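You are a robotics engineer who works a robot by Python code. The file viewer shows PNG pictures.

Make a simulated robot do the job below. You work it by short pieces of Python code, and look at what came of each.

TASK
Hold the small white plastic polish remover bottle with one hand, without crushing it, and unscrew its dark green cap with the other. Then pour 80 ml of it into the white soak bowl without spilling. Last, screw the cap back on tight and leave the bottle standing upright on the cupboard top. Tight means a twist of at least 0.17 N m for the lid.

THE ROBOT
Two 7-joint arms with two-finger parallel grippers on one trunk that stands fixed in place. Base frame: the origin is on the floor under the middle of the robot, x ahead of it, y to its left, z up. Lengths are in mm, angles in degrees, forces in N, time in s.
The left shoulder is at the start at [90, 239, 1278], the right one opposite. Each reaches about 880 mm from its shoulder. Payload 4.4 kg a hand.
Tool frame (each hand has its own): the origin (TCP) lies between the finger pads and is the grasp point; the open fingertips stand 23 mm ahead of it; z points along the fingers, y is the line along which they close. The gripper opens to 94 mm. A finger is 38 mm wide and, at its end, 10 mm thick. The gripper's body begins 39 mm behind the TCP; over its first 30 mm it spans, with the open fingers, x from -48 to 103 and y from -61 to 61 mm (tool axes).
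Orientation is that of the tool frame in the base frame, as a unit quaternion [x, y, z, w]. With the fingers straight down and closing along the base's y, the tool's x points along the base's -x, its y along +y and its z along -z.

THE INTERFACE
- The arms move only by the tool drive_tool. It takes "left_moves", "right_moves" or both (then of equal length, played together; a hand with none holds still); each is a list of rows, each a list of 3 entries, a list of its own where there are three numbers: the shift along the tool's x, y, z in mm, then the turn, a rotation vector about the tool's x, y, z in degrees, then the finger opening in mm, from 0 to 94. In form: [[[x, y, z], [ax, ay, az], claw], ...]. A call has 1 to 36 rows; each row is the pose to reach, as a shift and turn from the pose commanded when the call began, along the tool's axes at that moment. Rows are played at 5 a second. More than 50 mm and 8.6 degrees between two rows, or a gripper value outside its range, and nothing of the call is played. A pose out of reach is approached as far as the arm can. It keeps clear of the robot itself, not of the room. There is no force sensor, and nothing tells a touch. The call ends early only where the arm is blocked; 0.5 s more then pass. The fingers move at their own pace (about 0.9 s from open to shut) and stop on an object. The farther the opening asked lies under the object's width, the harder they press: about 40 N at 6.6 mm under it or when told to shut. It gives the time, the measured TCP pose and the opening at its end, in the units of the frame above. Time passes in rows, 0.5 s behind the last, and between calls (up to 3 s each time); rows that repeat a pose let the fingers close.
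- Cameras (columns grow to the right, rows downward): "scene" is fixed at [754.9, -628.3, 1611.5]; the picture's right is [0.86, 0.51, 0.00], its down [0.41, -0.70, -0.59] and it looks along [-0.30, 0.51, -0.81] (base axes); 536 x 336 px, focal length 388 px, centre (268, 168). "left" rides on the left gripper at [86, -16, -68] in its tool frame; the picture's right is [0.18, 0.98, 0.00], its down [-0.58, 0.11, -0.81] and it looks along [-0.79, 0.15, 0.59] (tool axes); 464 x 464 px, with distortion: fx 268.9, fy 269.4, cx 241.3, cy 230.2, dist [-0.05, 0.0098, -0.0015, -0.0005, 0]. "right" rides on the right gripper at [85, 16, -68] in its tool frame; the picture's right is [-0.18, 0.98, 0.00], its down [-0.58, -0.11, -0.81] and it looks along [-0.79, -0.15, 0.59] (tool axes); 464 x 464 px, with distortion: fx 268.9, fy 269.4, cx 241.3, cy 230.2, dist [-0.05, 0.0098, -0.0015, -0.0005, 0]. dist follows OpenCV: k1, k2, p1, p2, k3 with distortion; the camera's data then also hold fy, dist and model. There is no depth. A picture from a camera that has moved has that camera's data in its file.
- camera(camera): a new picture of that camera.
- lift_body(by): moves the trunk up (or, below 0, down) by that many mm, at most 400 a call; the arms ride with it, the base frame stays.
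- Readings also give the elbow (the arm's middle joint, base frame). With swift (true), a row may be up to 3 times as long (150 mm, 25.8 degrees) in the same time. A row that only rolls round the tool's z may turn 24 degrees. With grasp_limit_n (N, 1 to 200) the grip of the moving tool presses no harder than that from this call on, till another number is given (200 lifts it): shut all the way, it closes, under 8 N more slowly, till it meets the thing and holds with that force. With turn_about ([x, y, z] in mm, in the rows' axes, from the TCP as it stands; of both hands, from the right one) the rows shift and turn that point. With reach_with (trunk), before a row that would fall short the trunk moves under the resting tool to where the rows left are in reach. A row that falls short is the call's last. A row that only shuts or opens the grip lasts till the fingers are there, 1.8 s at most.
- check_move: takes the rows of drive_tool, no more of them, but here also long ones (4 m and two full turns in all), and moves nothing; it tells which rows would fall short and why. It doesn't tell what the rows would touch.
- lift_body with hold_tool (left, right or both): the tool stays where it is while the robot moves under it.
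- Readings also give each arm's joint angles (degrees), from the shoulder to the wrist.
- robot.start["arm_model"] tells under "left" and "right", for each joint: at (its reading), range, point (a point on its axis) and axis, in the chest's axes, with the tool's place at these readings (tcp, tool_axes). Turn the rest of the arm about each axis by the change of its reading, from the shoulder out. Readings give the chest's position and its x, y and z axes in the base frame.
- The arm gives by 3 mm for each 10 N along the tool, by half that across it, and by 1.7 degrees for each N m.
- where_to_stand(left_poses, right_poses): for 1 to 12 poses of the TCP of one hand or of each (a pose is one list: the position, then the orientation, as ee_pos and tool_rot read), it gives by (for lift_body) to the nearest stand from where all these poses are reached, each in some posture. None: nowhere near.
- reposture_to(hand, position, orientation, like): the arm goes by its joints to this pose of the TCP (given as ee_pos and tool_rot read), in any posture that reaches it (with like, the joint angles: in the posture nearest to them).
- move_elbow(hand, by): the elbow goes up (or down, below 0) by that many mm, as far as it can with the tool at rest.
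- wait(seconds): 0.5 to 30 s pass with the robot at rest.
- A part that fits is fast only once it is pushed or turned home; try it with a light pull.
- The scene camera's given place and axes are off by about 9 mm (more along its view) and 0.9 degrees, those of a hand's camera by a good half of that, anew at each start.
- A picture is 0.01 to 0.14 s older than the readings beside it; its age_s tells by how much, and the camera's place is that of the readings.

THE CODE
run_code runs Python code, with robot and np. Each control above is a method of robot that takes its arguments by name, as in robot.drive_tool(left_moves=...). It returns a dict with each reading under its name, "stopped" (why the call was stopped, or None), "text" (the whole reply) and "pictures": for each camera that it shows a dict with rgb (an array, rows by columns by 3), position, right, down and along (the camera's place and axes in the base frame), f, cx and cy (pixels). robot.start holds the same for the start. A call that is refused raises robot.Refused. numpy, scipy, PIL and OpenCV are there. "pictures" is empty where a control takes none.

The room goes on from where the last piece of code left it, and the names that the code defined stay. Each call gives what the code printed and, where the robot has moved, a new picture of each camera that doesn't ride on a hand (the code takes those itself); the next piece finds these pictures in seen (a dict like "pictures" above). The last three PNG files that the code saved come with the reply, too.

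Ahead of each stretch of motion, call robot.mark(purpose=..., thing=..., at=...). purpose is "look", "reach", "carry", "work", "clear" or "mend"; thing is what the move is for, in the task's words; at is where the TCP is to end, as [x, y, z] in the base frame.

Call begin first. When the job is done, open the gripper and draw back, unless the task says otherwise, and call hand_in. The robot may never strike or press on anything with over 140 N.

Request:
begin()

```text
The code runs in /workdir/runs/start0.
t: 0.0
left_ee_pos: [459.4, -16.7, 1139.0]
left_tool_rot: [0.0, 1.0, 0.001, 0.0]
left_finger_gap: 94.0
left_joint angles: [88.3, 36.5, -68.8, 113.4, 91.7, -92.7, 94.6]
left_elbow: [454.7, 329.6, 1282.0]
right_ee_pos: [320.4, -377.8, 1104.8]
right_tool_rot: [-0.002, 1.0, 0.002, -0.001]
right_finger_gap: 94.2
right_joint angles: [1.0, 131.6, -16.3, 143.8, 104.8, -46.5, 42.9]
right_elbow: [111.5, -529.4, 1501.2]
trunk travel left (down, up): [-269.0, 119.0]
chest position: [48.0, 0.9, 1261.2]
chest axes: [[0.9978, -0.0002, -0.0666], [0.0002, 1.0, 0.0], [0.0666, 0.0, 0.9978]]
at 0 s; pictures: scene
```

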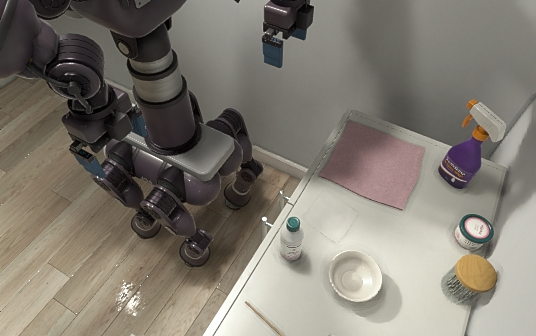

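```python
import json, os
from PIL import Image
print(os.getcwd())
for k,v in robot.start.items():
    if k!='pictures': print(k, v)
def save(p,name,scale=1,crop=None):
    im=Image.fromarray(p['rgb'])
    if crop: im=im.crop(crop)
    if scale!=1: im=im.resize((int(im.width*scale),int(im.height*scale)),Image.LANCZOS)
    im.save(name)
P0={}
for c in ['scene','left','right']:
    r=robot.camera(camera=c)
    P0[c]=r['pictures'][c]
    print({k:v for k,v in P0[c].items() if k!='rgb'})
save(P0['scene'],'s.png',3);save(P0['left'],'l.png',2);save(P0['right'],'r.png',2)
```

```text
/workdir/runs/start0
stopped None
text t: 0.0
left_ee_pos: [459.4, -16.7, 1139.0]
left_tool_rot: [0.0, 1.0, 0.001, 0.0]
left_finger_gap: 94.0
left_joint angles: [88.3, 36.5, -68.8, 113.4, 91.7, -92.7, 94.6]
left_elbow: [454.7, 329.6, 1282.0]
right_ee_pos: [320.4, -377.8, 1104.8]
right_tool_rot: [-0.002, 1.0, 0.002, -0.001]
right_finger_gap: 94.2
right_joint angles: [1.0, 131.6, -16.3, 143.8, 104.8, -46.5, 42.9]
right_elbow: [111.5, -529.4, 1501.2]
trunk travel left (down, up): [-269.0, 119.0]
chest position: [48.0, 0.9, 1261.2]
chest axes: [[0.9978, -0.0002, -0.0666], [0.0002, 1.0, 0.0], [0.0666, 0.0, 0.9978]]
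t 0.0
left_ee_pos [459.4, -16.7, 1139.0]
left_tool_rot [0.0, 1.0, 0.001, 0.0]
left_finger_gap 94.0
left_joint angles [88.3, 36.5, -68.8, 113.4, 91.7, -92.7, 94.6]
left_elbow [454.7, 329.6, 1282.0]
right_ee_pos [320.4, -377.8, 1104.8]
right_tool_rot [-0.002, 1.0, 0.002, -0.001]
right_finger_gap 94.2
right_joint angles [1.0, 131.6, -16.3, 143.8, 104.8, -46.5, 42.9]
right_elbow [111.5, -529.4, 1501.2]
trunk travel left (down, up) [-269.0, 119.0]
chest position [48.0, 0.9, 1261.2]
chest axes [[0.9978, -0.0002, -0.0666], [0.0002, 1.0, 0.0], [0.0666, 0.0, 0.9978]]
arm_model {'left': {'at': [88.33, 36.49, -68.76, 113.43, 91.71, -92.75, 94.57], 'range': [[-66.0, 170.0], [-23.0, 147.0], [-147.0, 147.0], [2.0, 144.0], [-164.0, 164.0], [-115.0, 115.0], [-172.0, 172.0]], 'point': [[20.0, 170.8, 0.0], [41.8, 238.5, 20.3], [147.8, 274.9, 28.3], [405.1, 329.9, 49.4], [427.4, 217.3, 57.2], [408.0, -16.7, 67.2], [411.6, -16.7, 12.3]], 'axis': [[0.0, -0.9553, -0.2955], [0.0292, -0.2954, 0.9549], [-0.9434, -0.324, -0.0714], [0.0925, -0.0502, -0.9944], [0.0828, 0.9957, -0.0426], [-0.9946, 0.0799, -0.0665], [-0.0667, 0.0001, 0.9978]], 'slides': [False, False, False, False, False, False, False], 'tcp': [418.8, -16.7, -94.4], 'tool_axes': [[-0.9978, 0.0002, -0.0667], [0.0002, 1.0, -0.0001], [0.0667, -0.0001, -0.9978]]}, 'right': {'at': [0.98, 131.6, -16.29, 143.76, 104.8, -46.46, 42.87], 'range': [[-66.0, 170.0], [-23.0, 147.0], [-147.0, 147.0], [2.0, 144.0], [-164.0, 164.0], [-115.0, 115.0], [-172.0, 172.0]], 'point': [[20.0, -170.8, 0.0], [20.4, -244.8, 0.0], [19.6, -328.8, 74.6], [48.3, -530.5, 242.4], [136.4, -494.3, 178.0], [271.7, -377.8, 25.2], [275.4, -377.6, -29.7]], 'axis': [[0.0, -0.9553, 0.2955], [-0.9999, -0.0051, -0.0164], [-0.0071, -0.7479, 0.6638], [0.2654, 0.6386, 0.7223], [0.5757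, 0.496, -0.6501], [0.68, -0.732, 0.0437], [0.0673, 0.003, -0.9977]], 'slides': [False, False, False, False, False, False, False], 'tcp': [282.6, -377.3, -136.4], 'tool_axes': [[-0.9977, -0.0014, -0.0673], [-0.0016, 1.0, 0.0029], [0.0673, 0.003, -0.9977]]}}
{'position': array([ 754.9, -628.3, 1611.5]), 'right': array([0.8629, 0.5054, 0.    ]), 'down': array([ 0.4097, -0.6995, -0.5856]), 'along': array([-0.2959,  0.5053, -0.8106]), 'f': 388.2, 'cx': 268.0, 'cy': 168.0, 'age_s': 0.025}
{'position': array([ 374.7,  -31.1, 1207.2]), 'right': array([-1.824e-01,  9.832e-01, -6.000e-04]), 'down': array([0.5806, 0.1083, 0.807 ]), 'along': array([ 0.7935,  0.1469, -0.5906]), 'f': 268.9, 'cx': 241.3, 'cy': 230.2, 'fy': 269.4, 'dist': array([-0.05  ,  0.0098, -0.0015, -0.0005,  0.    ]), 'model': 'radial', 'age_s': 0.022}
{'position': array([ 236. , -361.7, 1172.9]), 'right': array([0.1837, 0.983 , 0.0037]), 'down': array([ 0.5801, -0.1114,  0.8069]), 'along': array([ 0.7936, -0.1461, -0.5907]), 'f': 268.9, 'cx': 241.3, 'cy': 230.2, 'fy': 269.4, 'dist': array([-0.05  ,  0.0098, -0.0015, -0.0005,  0.    ]), 'model': 'radial', 'age_s': 0.04}
at 0 s; pictures: s.png, l.png, r.png
```

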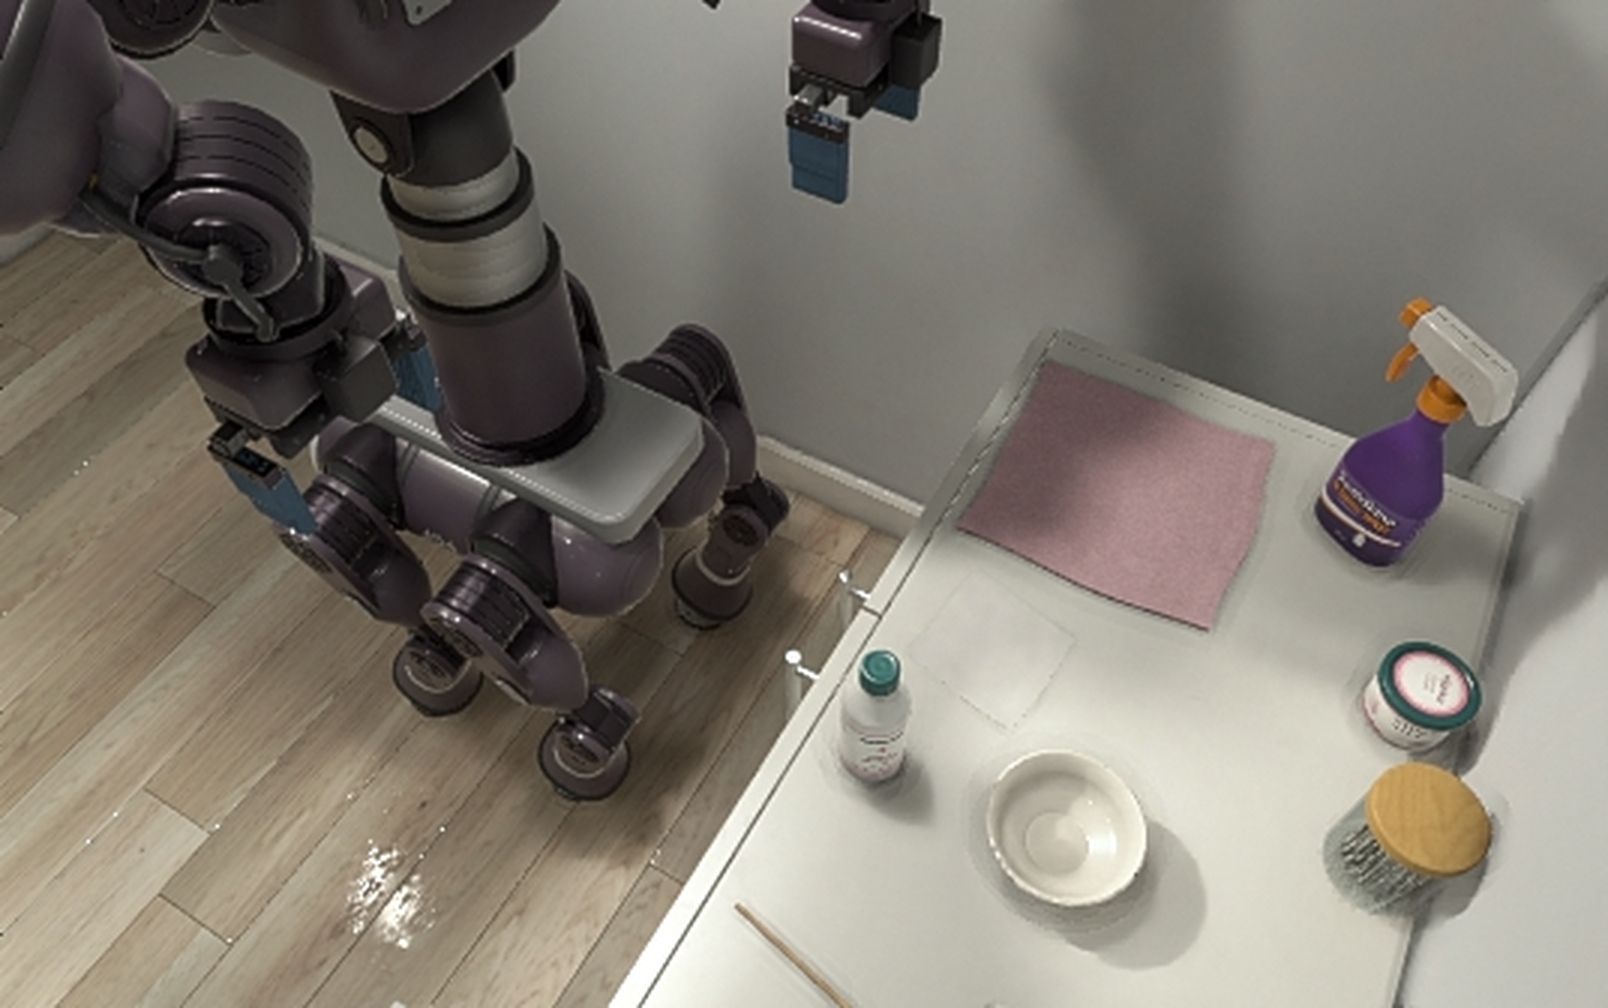

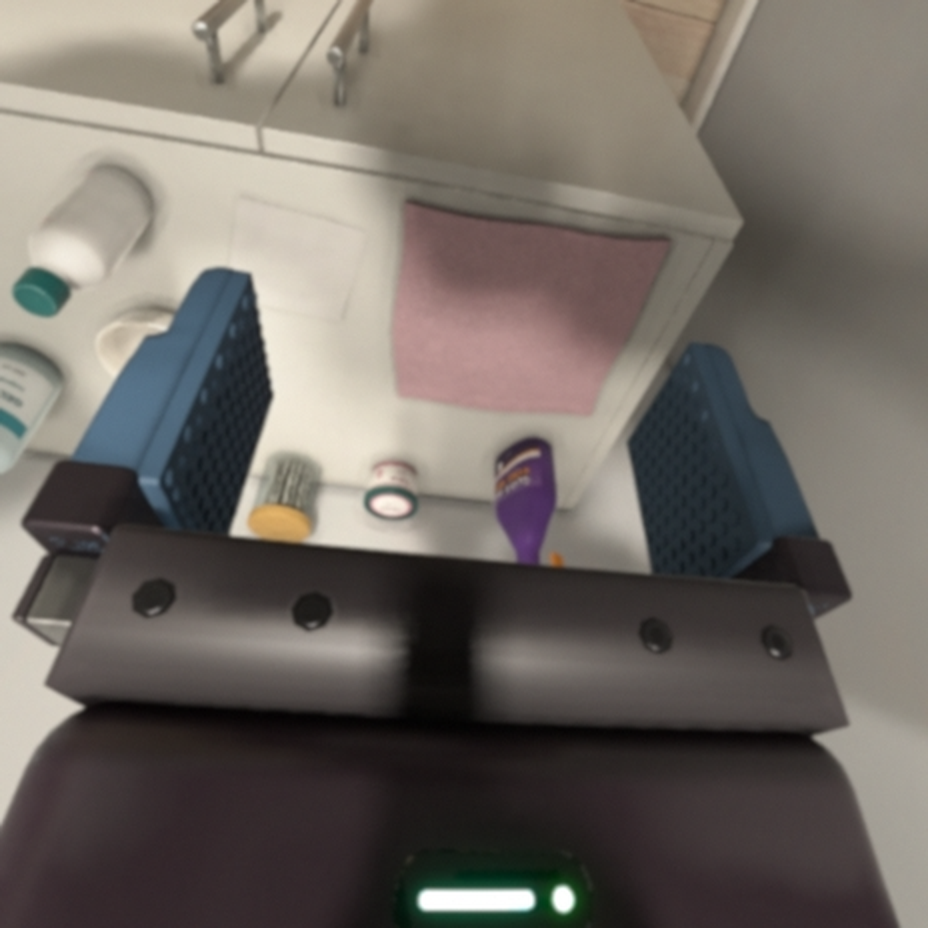

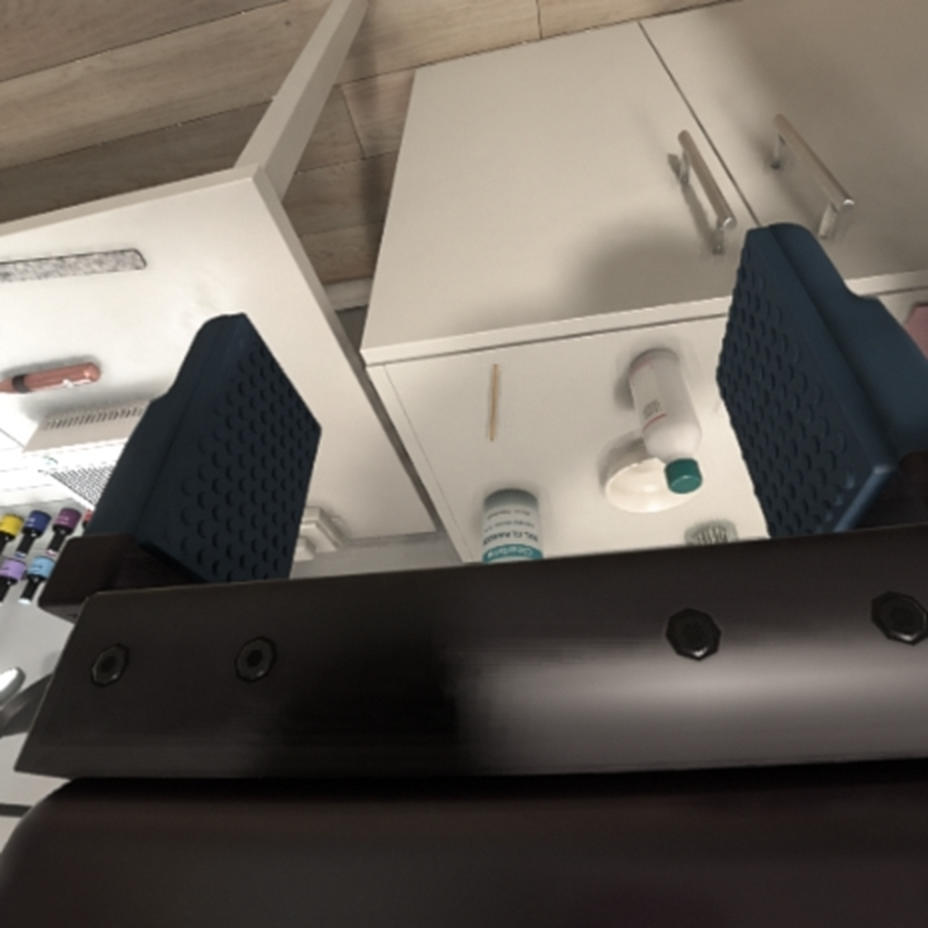

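```python
import cv2
from scipy.spatial.transform import Rotation as Rot
from PIL import ImageDraw
def Kd(p):
    K=np.array([[p['f'],0,p['cx']],[0,p.get('fy',p['f']),p['cy']],[0,0,1.]])
    d=np.array(p.get('dist',np.zeros(5)),float)
    return K,d
def Rc(p): return np.stack([p['right'],p['down'],p['along']],1)
def ray(p,u,v):
    K,d=Kd(p)
    n=cv2.undistortPoints(np.array([[[u,v]]],float),K,d)[0,0]
    w=Rc(p)@np.array([n[0],n[1],1.]); return np.array(p['position'],float),w/np.linalg.norm(w)
def proj(p,X):
    X=np.atleast_2d(np.array(X,float)); K,d=Kd(p)
    Y=(X-np.array(p['position']))@Rc(p)
    uv,_=cv2.projectPoints(Y,np.zeros(3),np.zeros(3),K,d); return uv[:,0,:]
def onz(p,u,v,z):
    o,w=ray(p,u,v); return o+w*(z-o[2])/w[2]
def tri(obs):
    A=np.zeros((3,3));b=np.zeros(3);rs=[]
    for p,u,v in obs:
        o,w=ray(p,u,v);M=np.eye(3)-np.outer(w,w);A+=M;b+=M@o;rs.append((o,M))
    X=np.linalg.solve(A,b); return X,[round(float(np.linalg.norm(M@(X-o))),1) for o,M in rs]
def zoom(p,box,s,name,grid=10,marks=None,gamma=1):
    a=p['rgb']
    if gamma!=1: a=(255*(a/255.)**gamma).astype(np.uint8)
    im=Image.fromarray(a).crop(box); im=im.resize((im.width*s,im.height*s),Image.BICUBIC)
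    d=ImageDraw.Draw(im)
    if grid:
        for x in range((box[0]//grid+1)*grid,box[2],grid):
            X=(x-box[0]+.5)*s; d.line([X,0,X,8],fill=(255,0,0)); d.text((X+2,8),str(x),fill=(255,0,0))
        for y in range((box[1]//grid+1)*grid,box[3],grid):
            Y=(y-box[1]+.5)*s; d.line([0,Y,8,Y],fill=(255,0,0)); d.text((10,Y-5),str(y),fill=(255,0,0))
    if marks is not None:
        for u,v in marks:
            X=(u-box[0]+.5)*s;Y=(v-box[1]+.5)*s; d.ellipse([X-1.2,Y-1.2,X+1.2,Y+1.2],fill=(255,0,0))
    im.save(name)
zoom(P0['scene'],(265,205,395,315),9,'s.png')
zoom(P0['left'],(0,70,110,210),8,'l.png')
zoom(P0['right'],(285,160,385,275),9,'r.png')
```

```text
at 0 s; pictures: s.png, l.png, r.png
```

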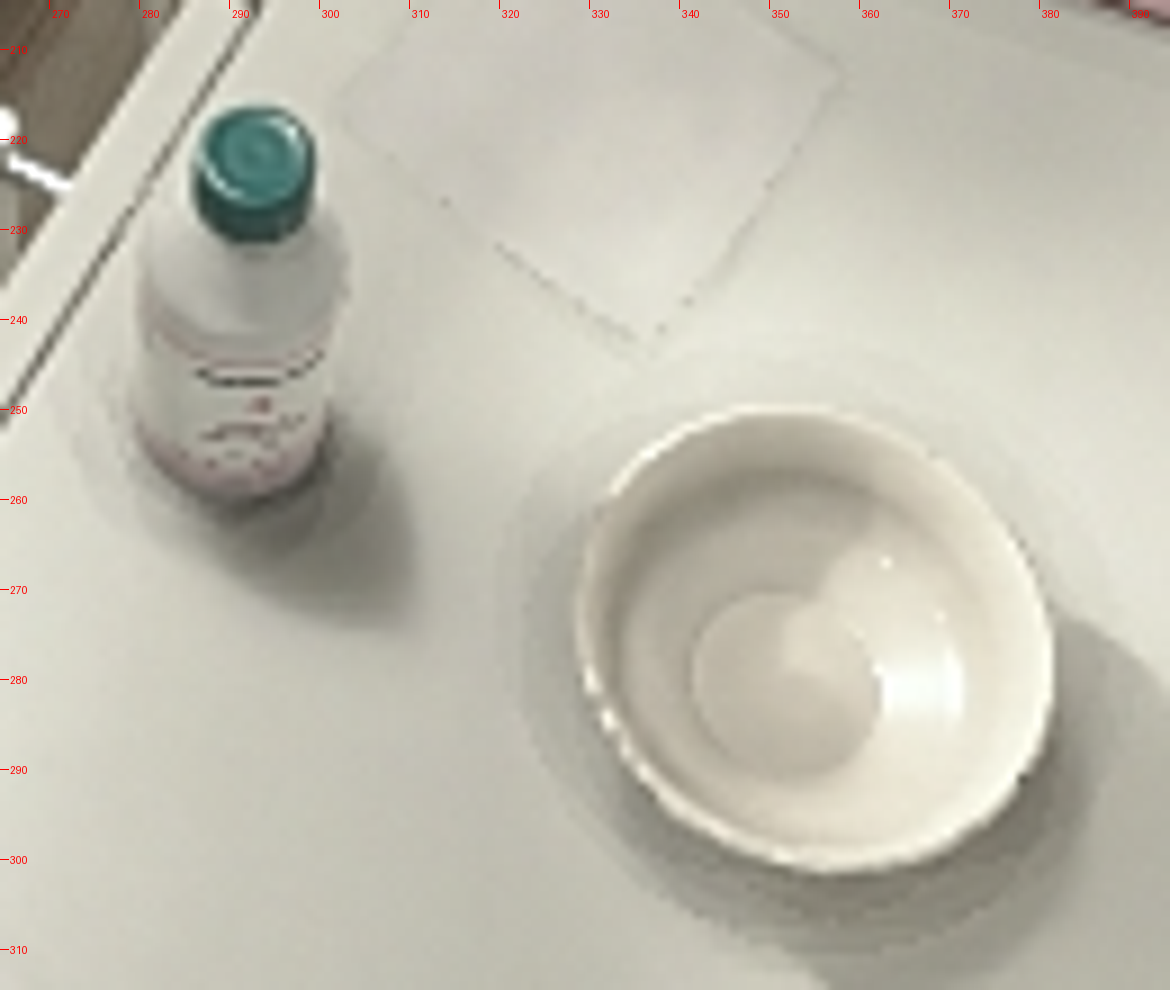

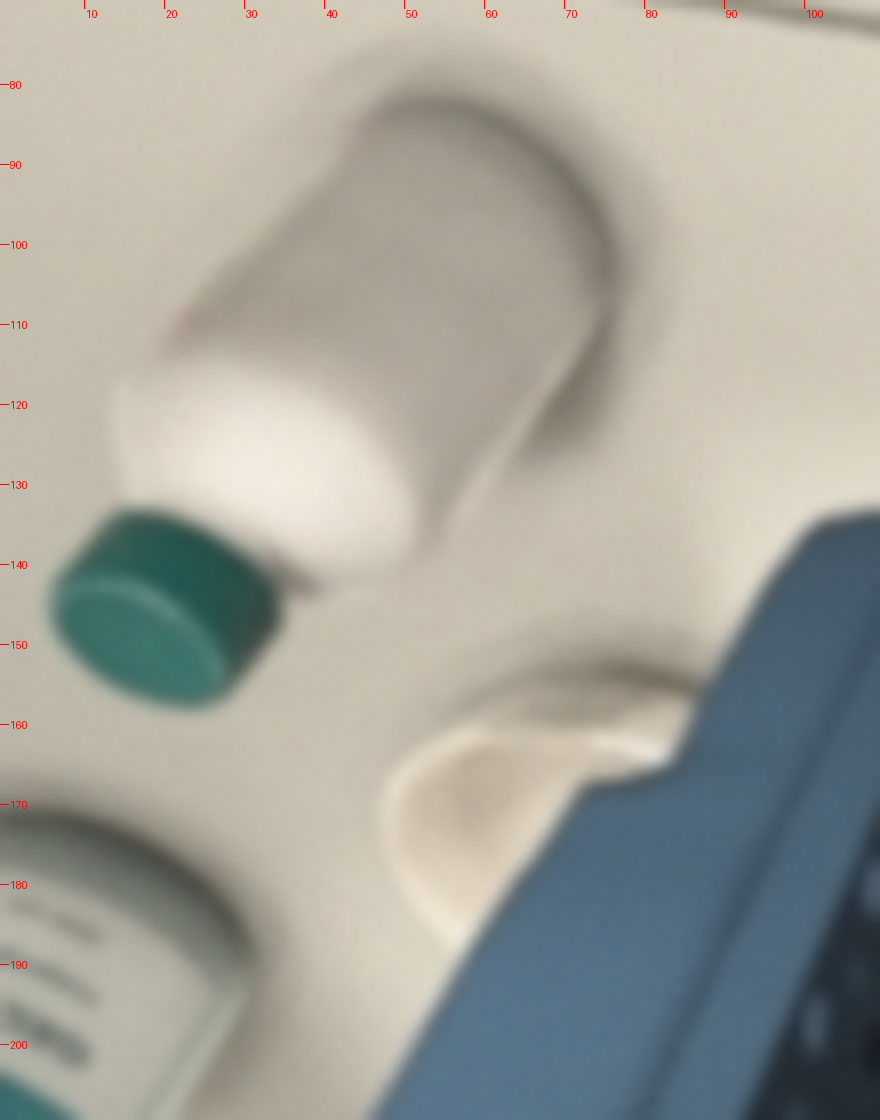

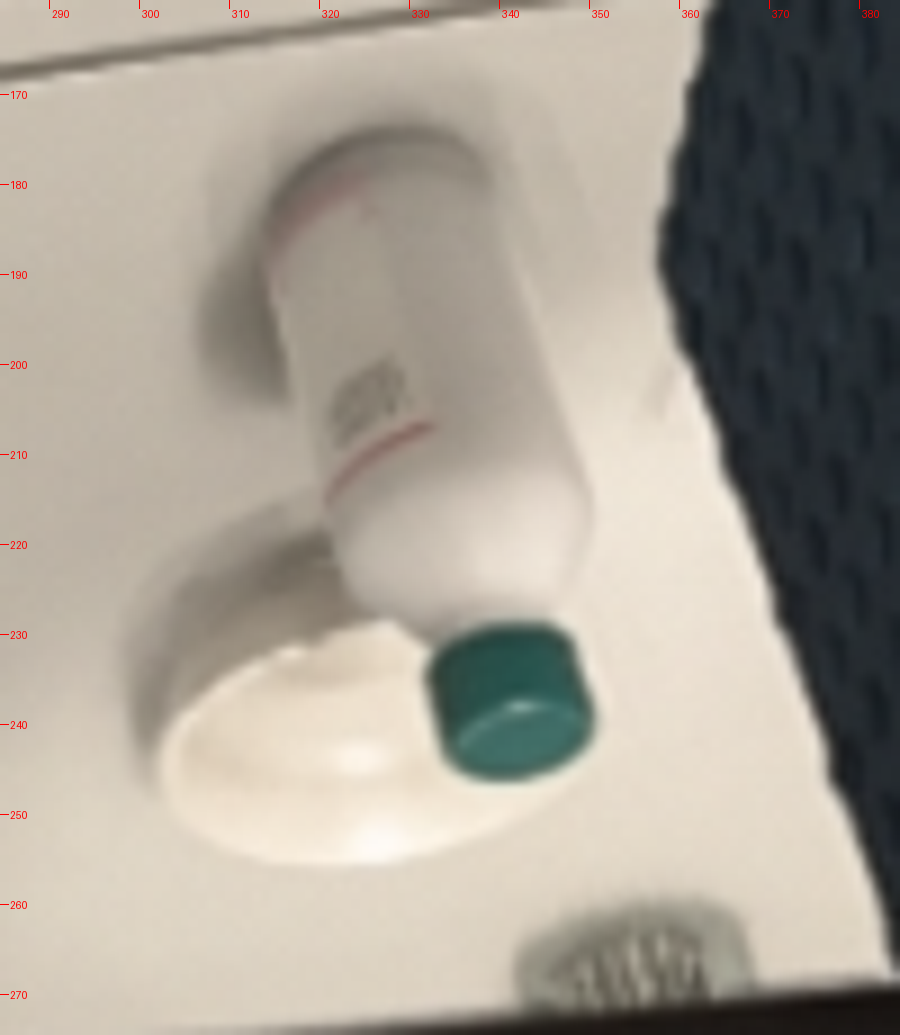

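```python
S,L,R=P0['scene'],P0['left'],P0['right']
print('cap top',tri([(S,292.9,221.8),(L,17.2,149.4),(R,342.6,241.7)]))
print('cap top LR',tri([(L,17.2,149.4),(R,342.6,241.7)]))
# cloth corners
def s3(u,v): return (u+.5)/3-.5,(v+.5)/3-.5
def s2(u,v): return (u+.5)/2-.5,(v+.5)/2-.5
for nm,a,b in [('c1',(959,526),(406,202)),('c2',(1046,361),(669,240)),('c3',(1276,441),(591,414)),('c4',(1209,630),(398,395)),('corner',(1058,328),(738,238)),('tis',(1076,637),(345,318)),('tis2',(970,575),(366,231))]:
    print(nm,tri([(S,*s3(*a)),(L,*s2(*b))]))
print('stick',tri([(S,*s3(737,905)),(R,*s2(496,365))]))
print('handle1',tri([(S,*s3(793,657)),(R,*s2(729,222)),(L,*s2(203,30))]))
print('handle2',tri([(S,*s3(844,577)),(R,*s2(847,204)),(L,*s2(336,56))]))
print('gap',tri([(S,*s3(880,617)),(L,*s2(261,151))]))
print('bowl',tri([(S,355,275.5),(R,326.5,241.5)]))
```

```text
cap top (array([ 619.83464422, -275.18136318,  930.55948619]), [16.2, 8.5, 9.9])
cap top LR (array([ 621.41130569, -266.36643916,  935.22106212]), [2.5, 2.5])
c1 (array([589.33562193, -60.09591786, 795.25304005]), [13.3, 13.3])
c2 (array([575.95194348, 148.38513849, 806.60828982]), [14.0, 14.0])
c3 (array([790.25606223, 159.92717445, 807.25379737]), [11.5, 11.5])
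c4 (array([805.3842215 , -52.67452906, 800.11243041]), [12.4, 12.4])
corner (array([566.24778142, 204.3145568 , 799.44595312]), [15.8, 15.8])
tis (array([ 716.57497243, -108.79600243,  792.0795044 ]), [12.3, 12.3])
tis2 (array([620.15081595, -93.58250912, 789.70260878]), [16.9, 16.9])
stick (array([ 591.50090701, -425.85523249,  791.44093994]), [11.8, 11.8])
handle1 (array([ 515.59134264, -209.93098819,  741.70747064]), [18.1, 11.6, 11.5])
handle2 (array([ 513.54055045, -117.21865421,  745.26174156]), [20.1, 12.7, 13.1])
gap (array([ 573.14034516, -170.20453956,  785.88560796]), [13.5, 13.5])
bowl (array([ 764.74475831, -274.7223046 ,  832.4125547 ]), [12.2, 12.2])
at 0 s; pictures: none, as the robot has not moved
```

```python
st=robot.start
def pose(r,h): return np.array(r[h+'_ee_pos'],float),Rot.from_quat(r[h+'_tool_rot'])
def fpts(r,h):
    p,Rr=pose(r,h); g=r[h+'_finger_gap']/2
    return np.array([p+Rr.apply([x,s*y,23]) for s in(-1,1) for y in (g,g+10) for x in(-19,19)])
zoom(S,(245,0,330,80),12,'s.png',marks=proj(S,fpts(st,'left')),gamma=.6)
zoom(S,(55,95,160,190),10,'l.png',marks=proj(S,fpts(st,'right')),gamma=.6)
zoom(L,(60,100,420,320),3,'r.png',grid=20,marks=proj(L,fpts(st,'left')),gamma=.7)
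print(proj(S,fpts(st,'left')),proj(S,fpts(st,'right')),proj(L,fpts(st,'left')),proj(R,fpts(st,'right')))
```

```text
[[291.61950893  57.91489113]
 [274.96182381  51.75429287]
 [289.2066581   60.75000336]
 [272.47572716  54.50824042]
 [312.84469824  32.97518372]
 [296.85171726  27.50599243]
 [314.958672    30.4912536 ]
 [299.03390006  25.08870227]] [[116.6305514  166.67083327]
 [100.00800442 157.66045806]
 [112.46277227 170.85999364]
 [ 95.7837349  161.71072058]
 [152.96148585 130.15351658]
 [136.87756656 122.30963471]
 [156.53253276 126.56414975]
 [140.50603623 118.83062973]] [[137.9570544  195.5554531 ]
 [126.24160967 127.63922464]
 [116.99122818 192.99573412]
 [ 99.11581085 123.68306286]
 [317.95541629 217.85592263]
 [353.4092984  163.54619056]
 [334.95740206 219.99416557]
 [374.03467752 167.06567227]] [[161.53351091 217.96882611]
 [124.82934869 163.97920877]
 [144.62517801 220.1164297 ]
 [104.35655162 167.52536226]
 [341.5722802  195.42871425]
 [351.93552741 127.4618827 ]
 [362.57339161 192.83678928]
 [379.13288823 123.42338385]]
at 0 s; pictures: s.png, l.png, r.png
```

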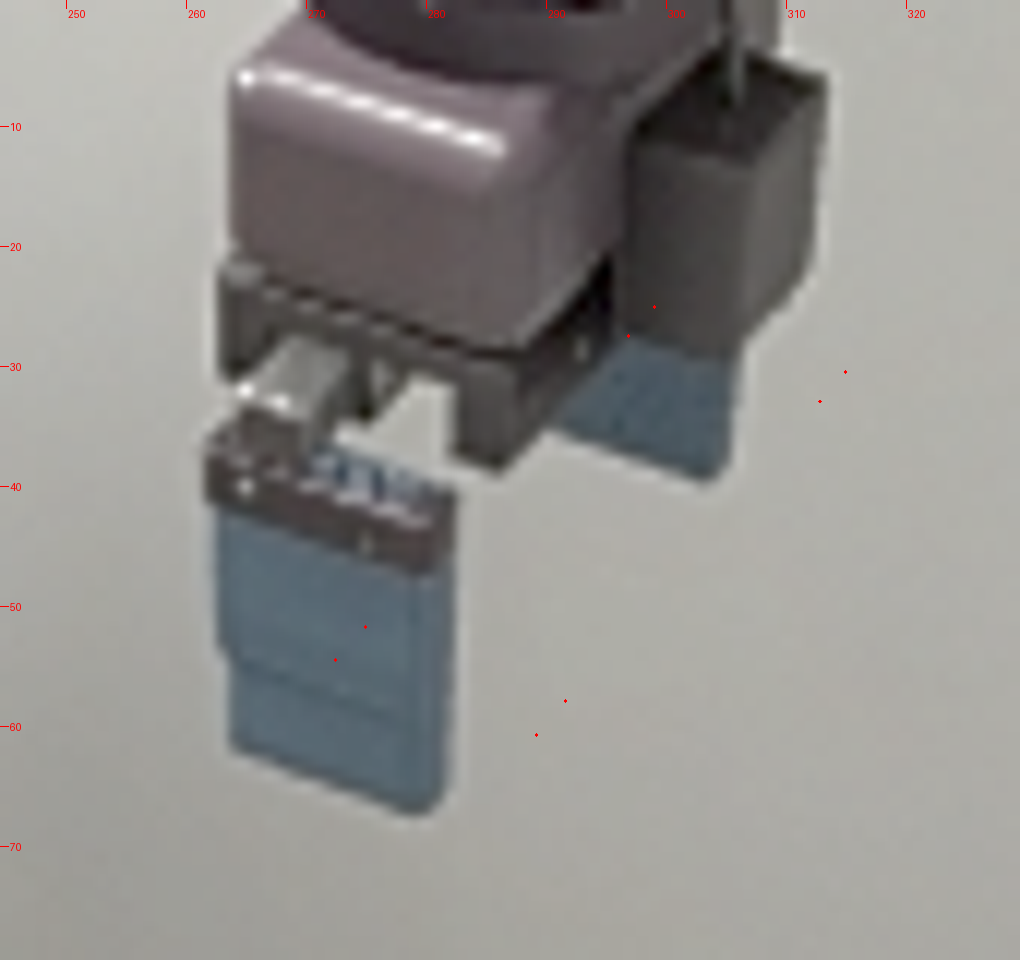

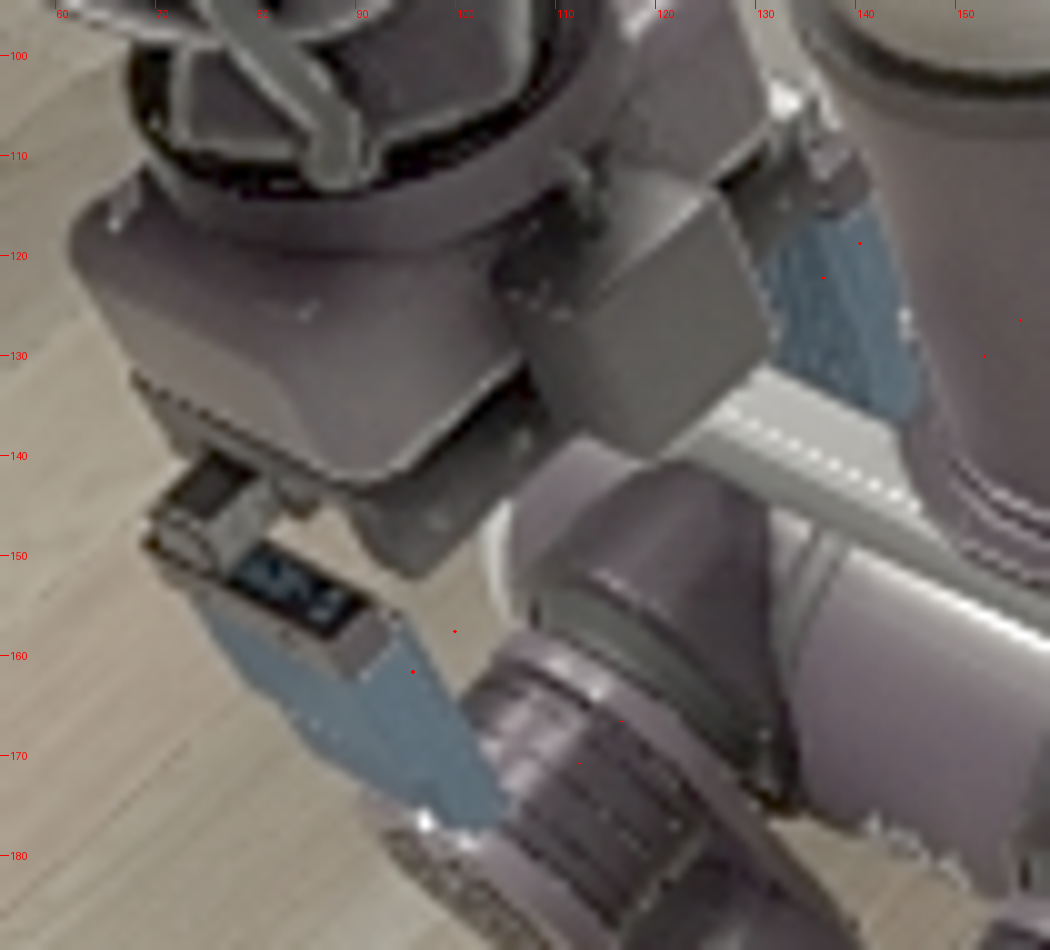

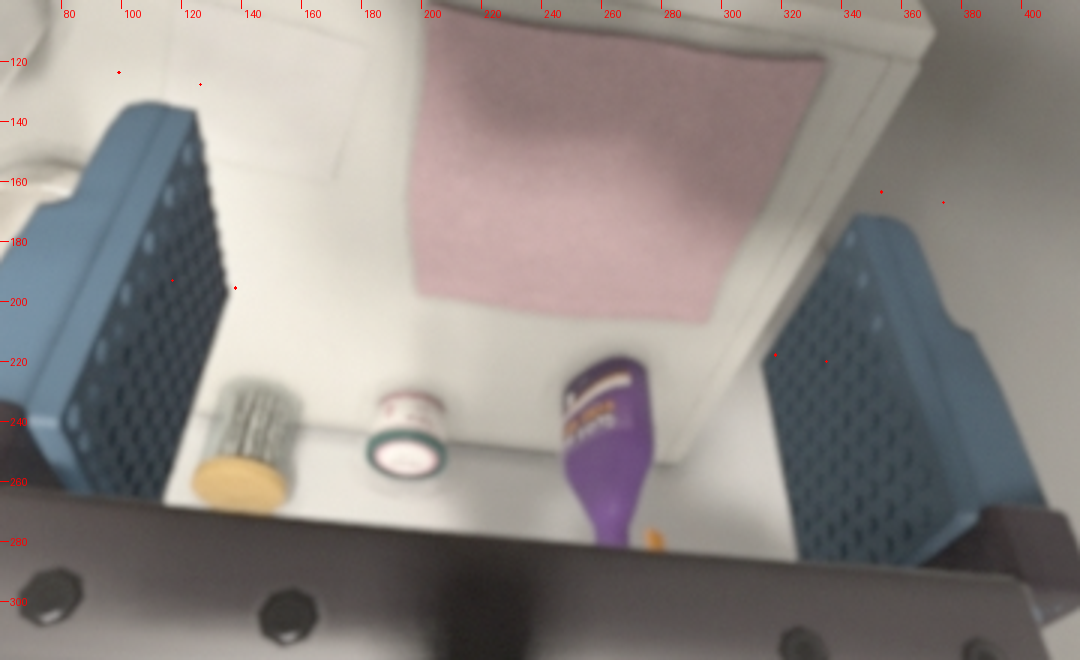

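```python
zoom(L,(0,110,232,380),5,'s.png',grid=10,gamma=.6)
zoom(L,(232,110,464,380),5,'l.png',grid=10,gamma=.6)
zoom(L,(80,0,390,130),5,'r.png',grid=10)
```

```text
at 0 s; pictures: s.png, l.png, r.png
```

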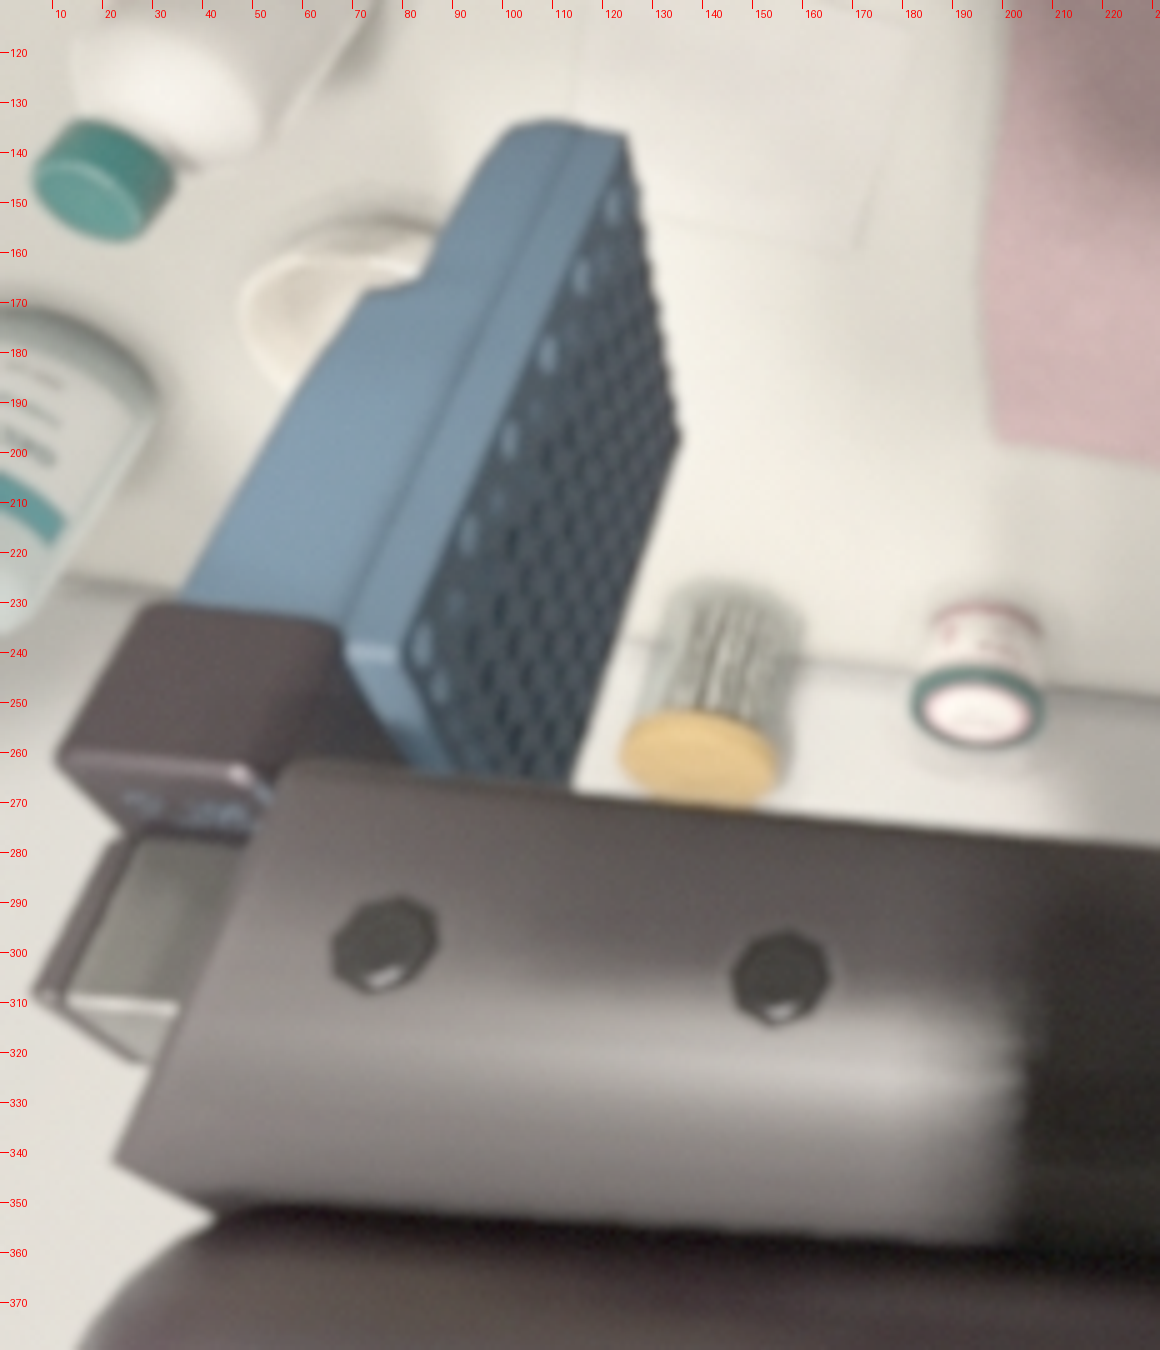

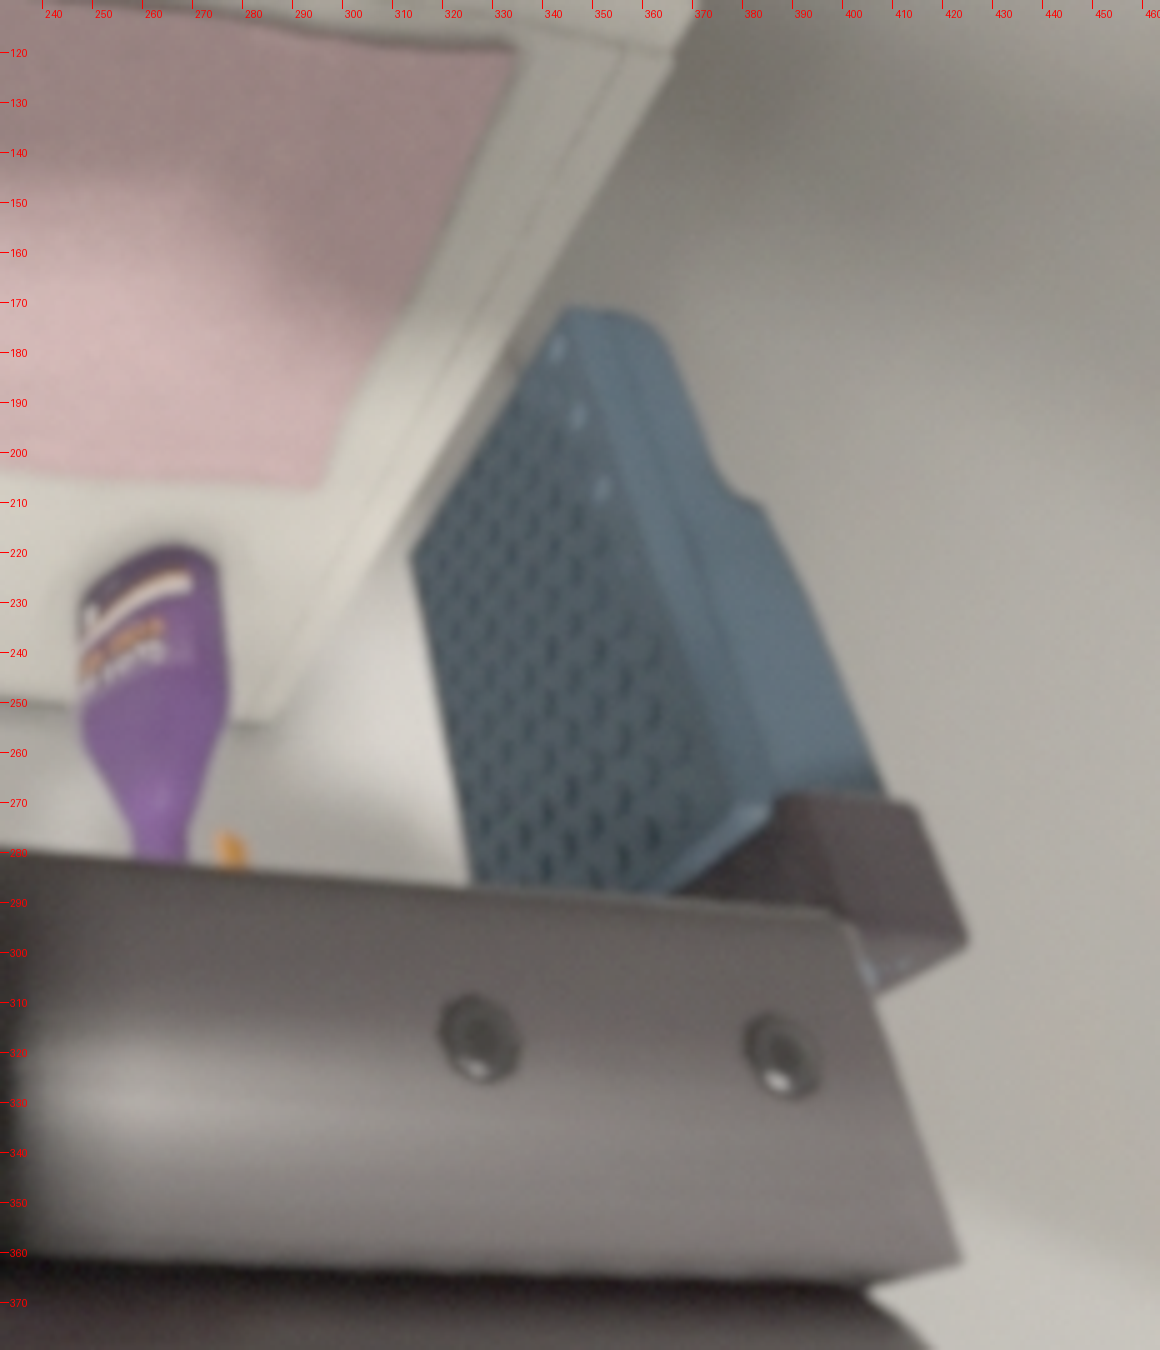

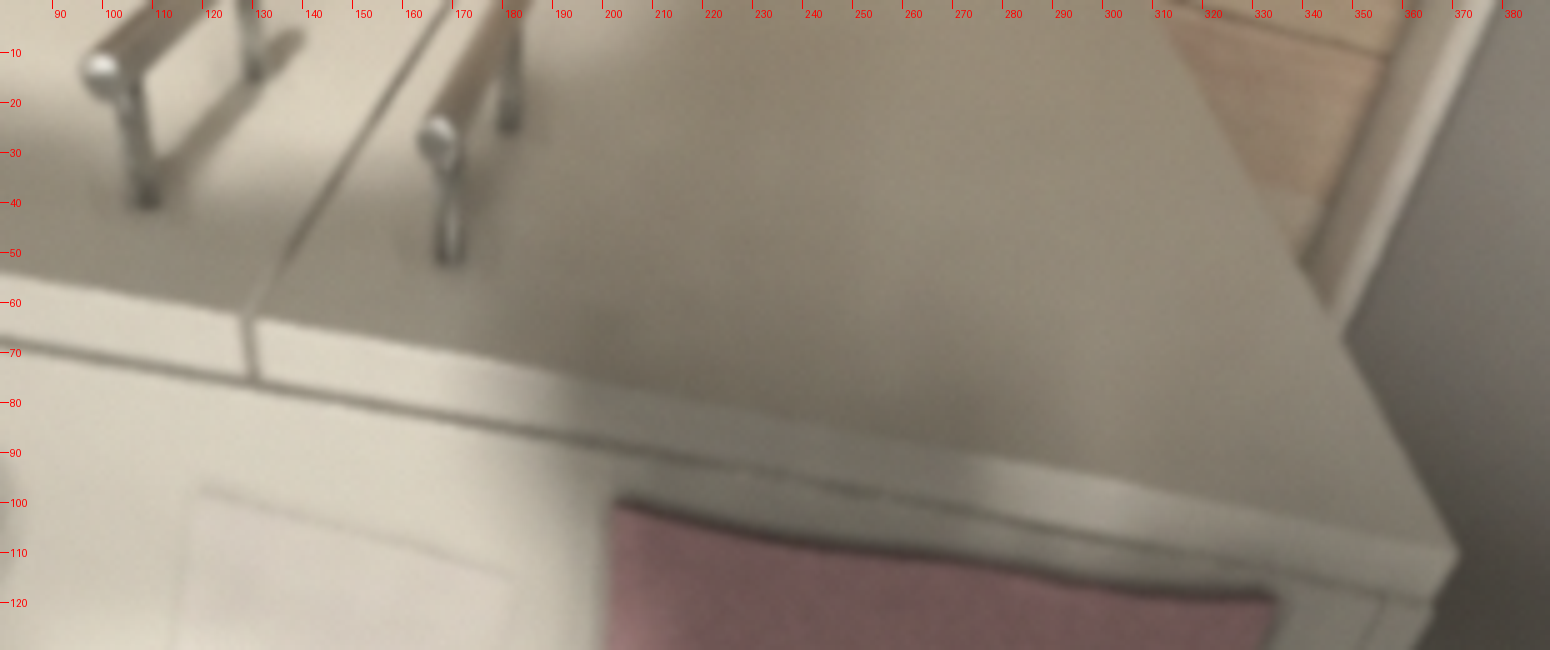

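```python
zoom(R,(0,130,232,400),5,'s.png',grid=10,gamma=.5)
zoom(R,(232,100,464,400),5,'l.png',grid=10,gamma=.5)
zoom(S,(230,95,536,336),5,'r.png',grid=10)
```

```text
at 0 s; pictures: s.png, l.png, r.png
```

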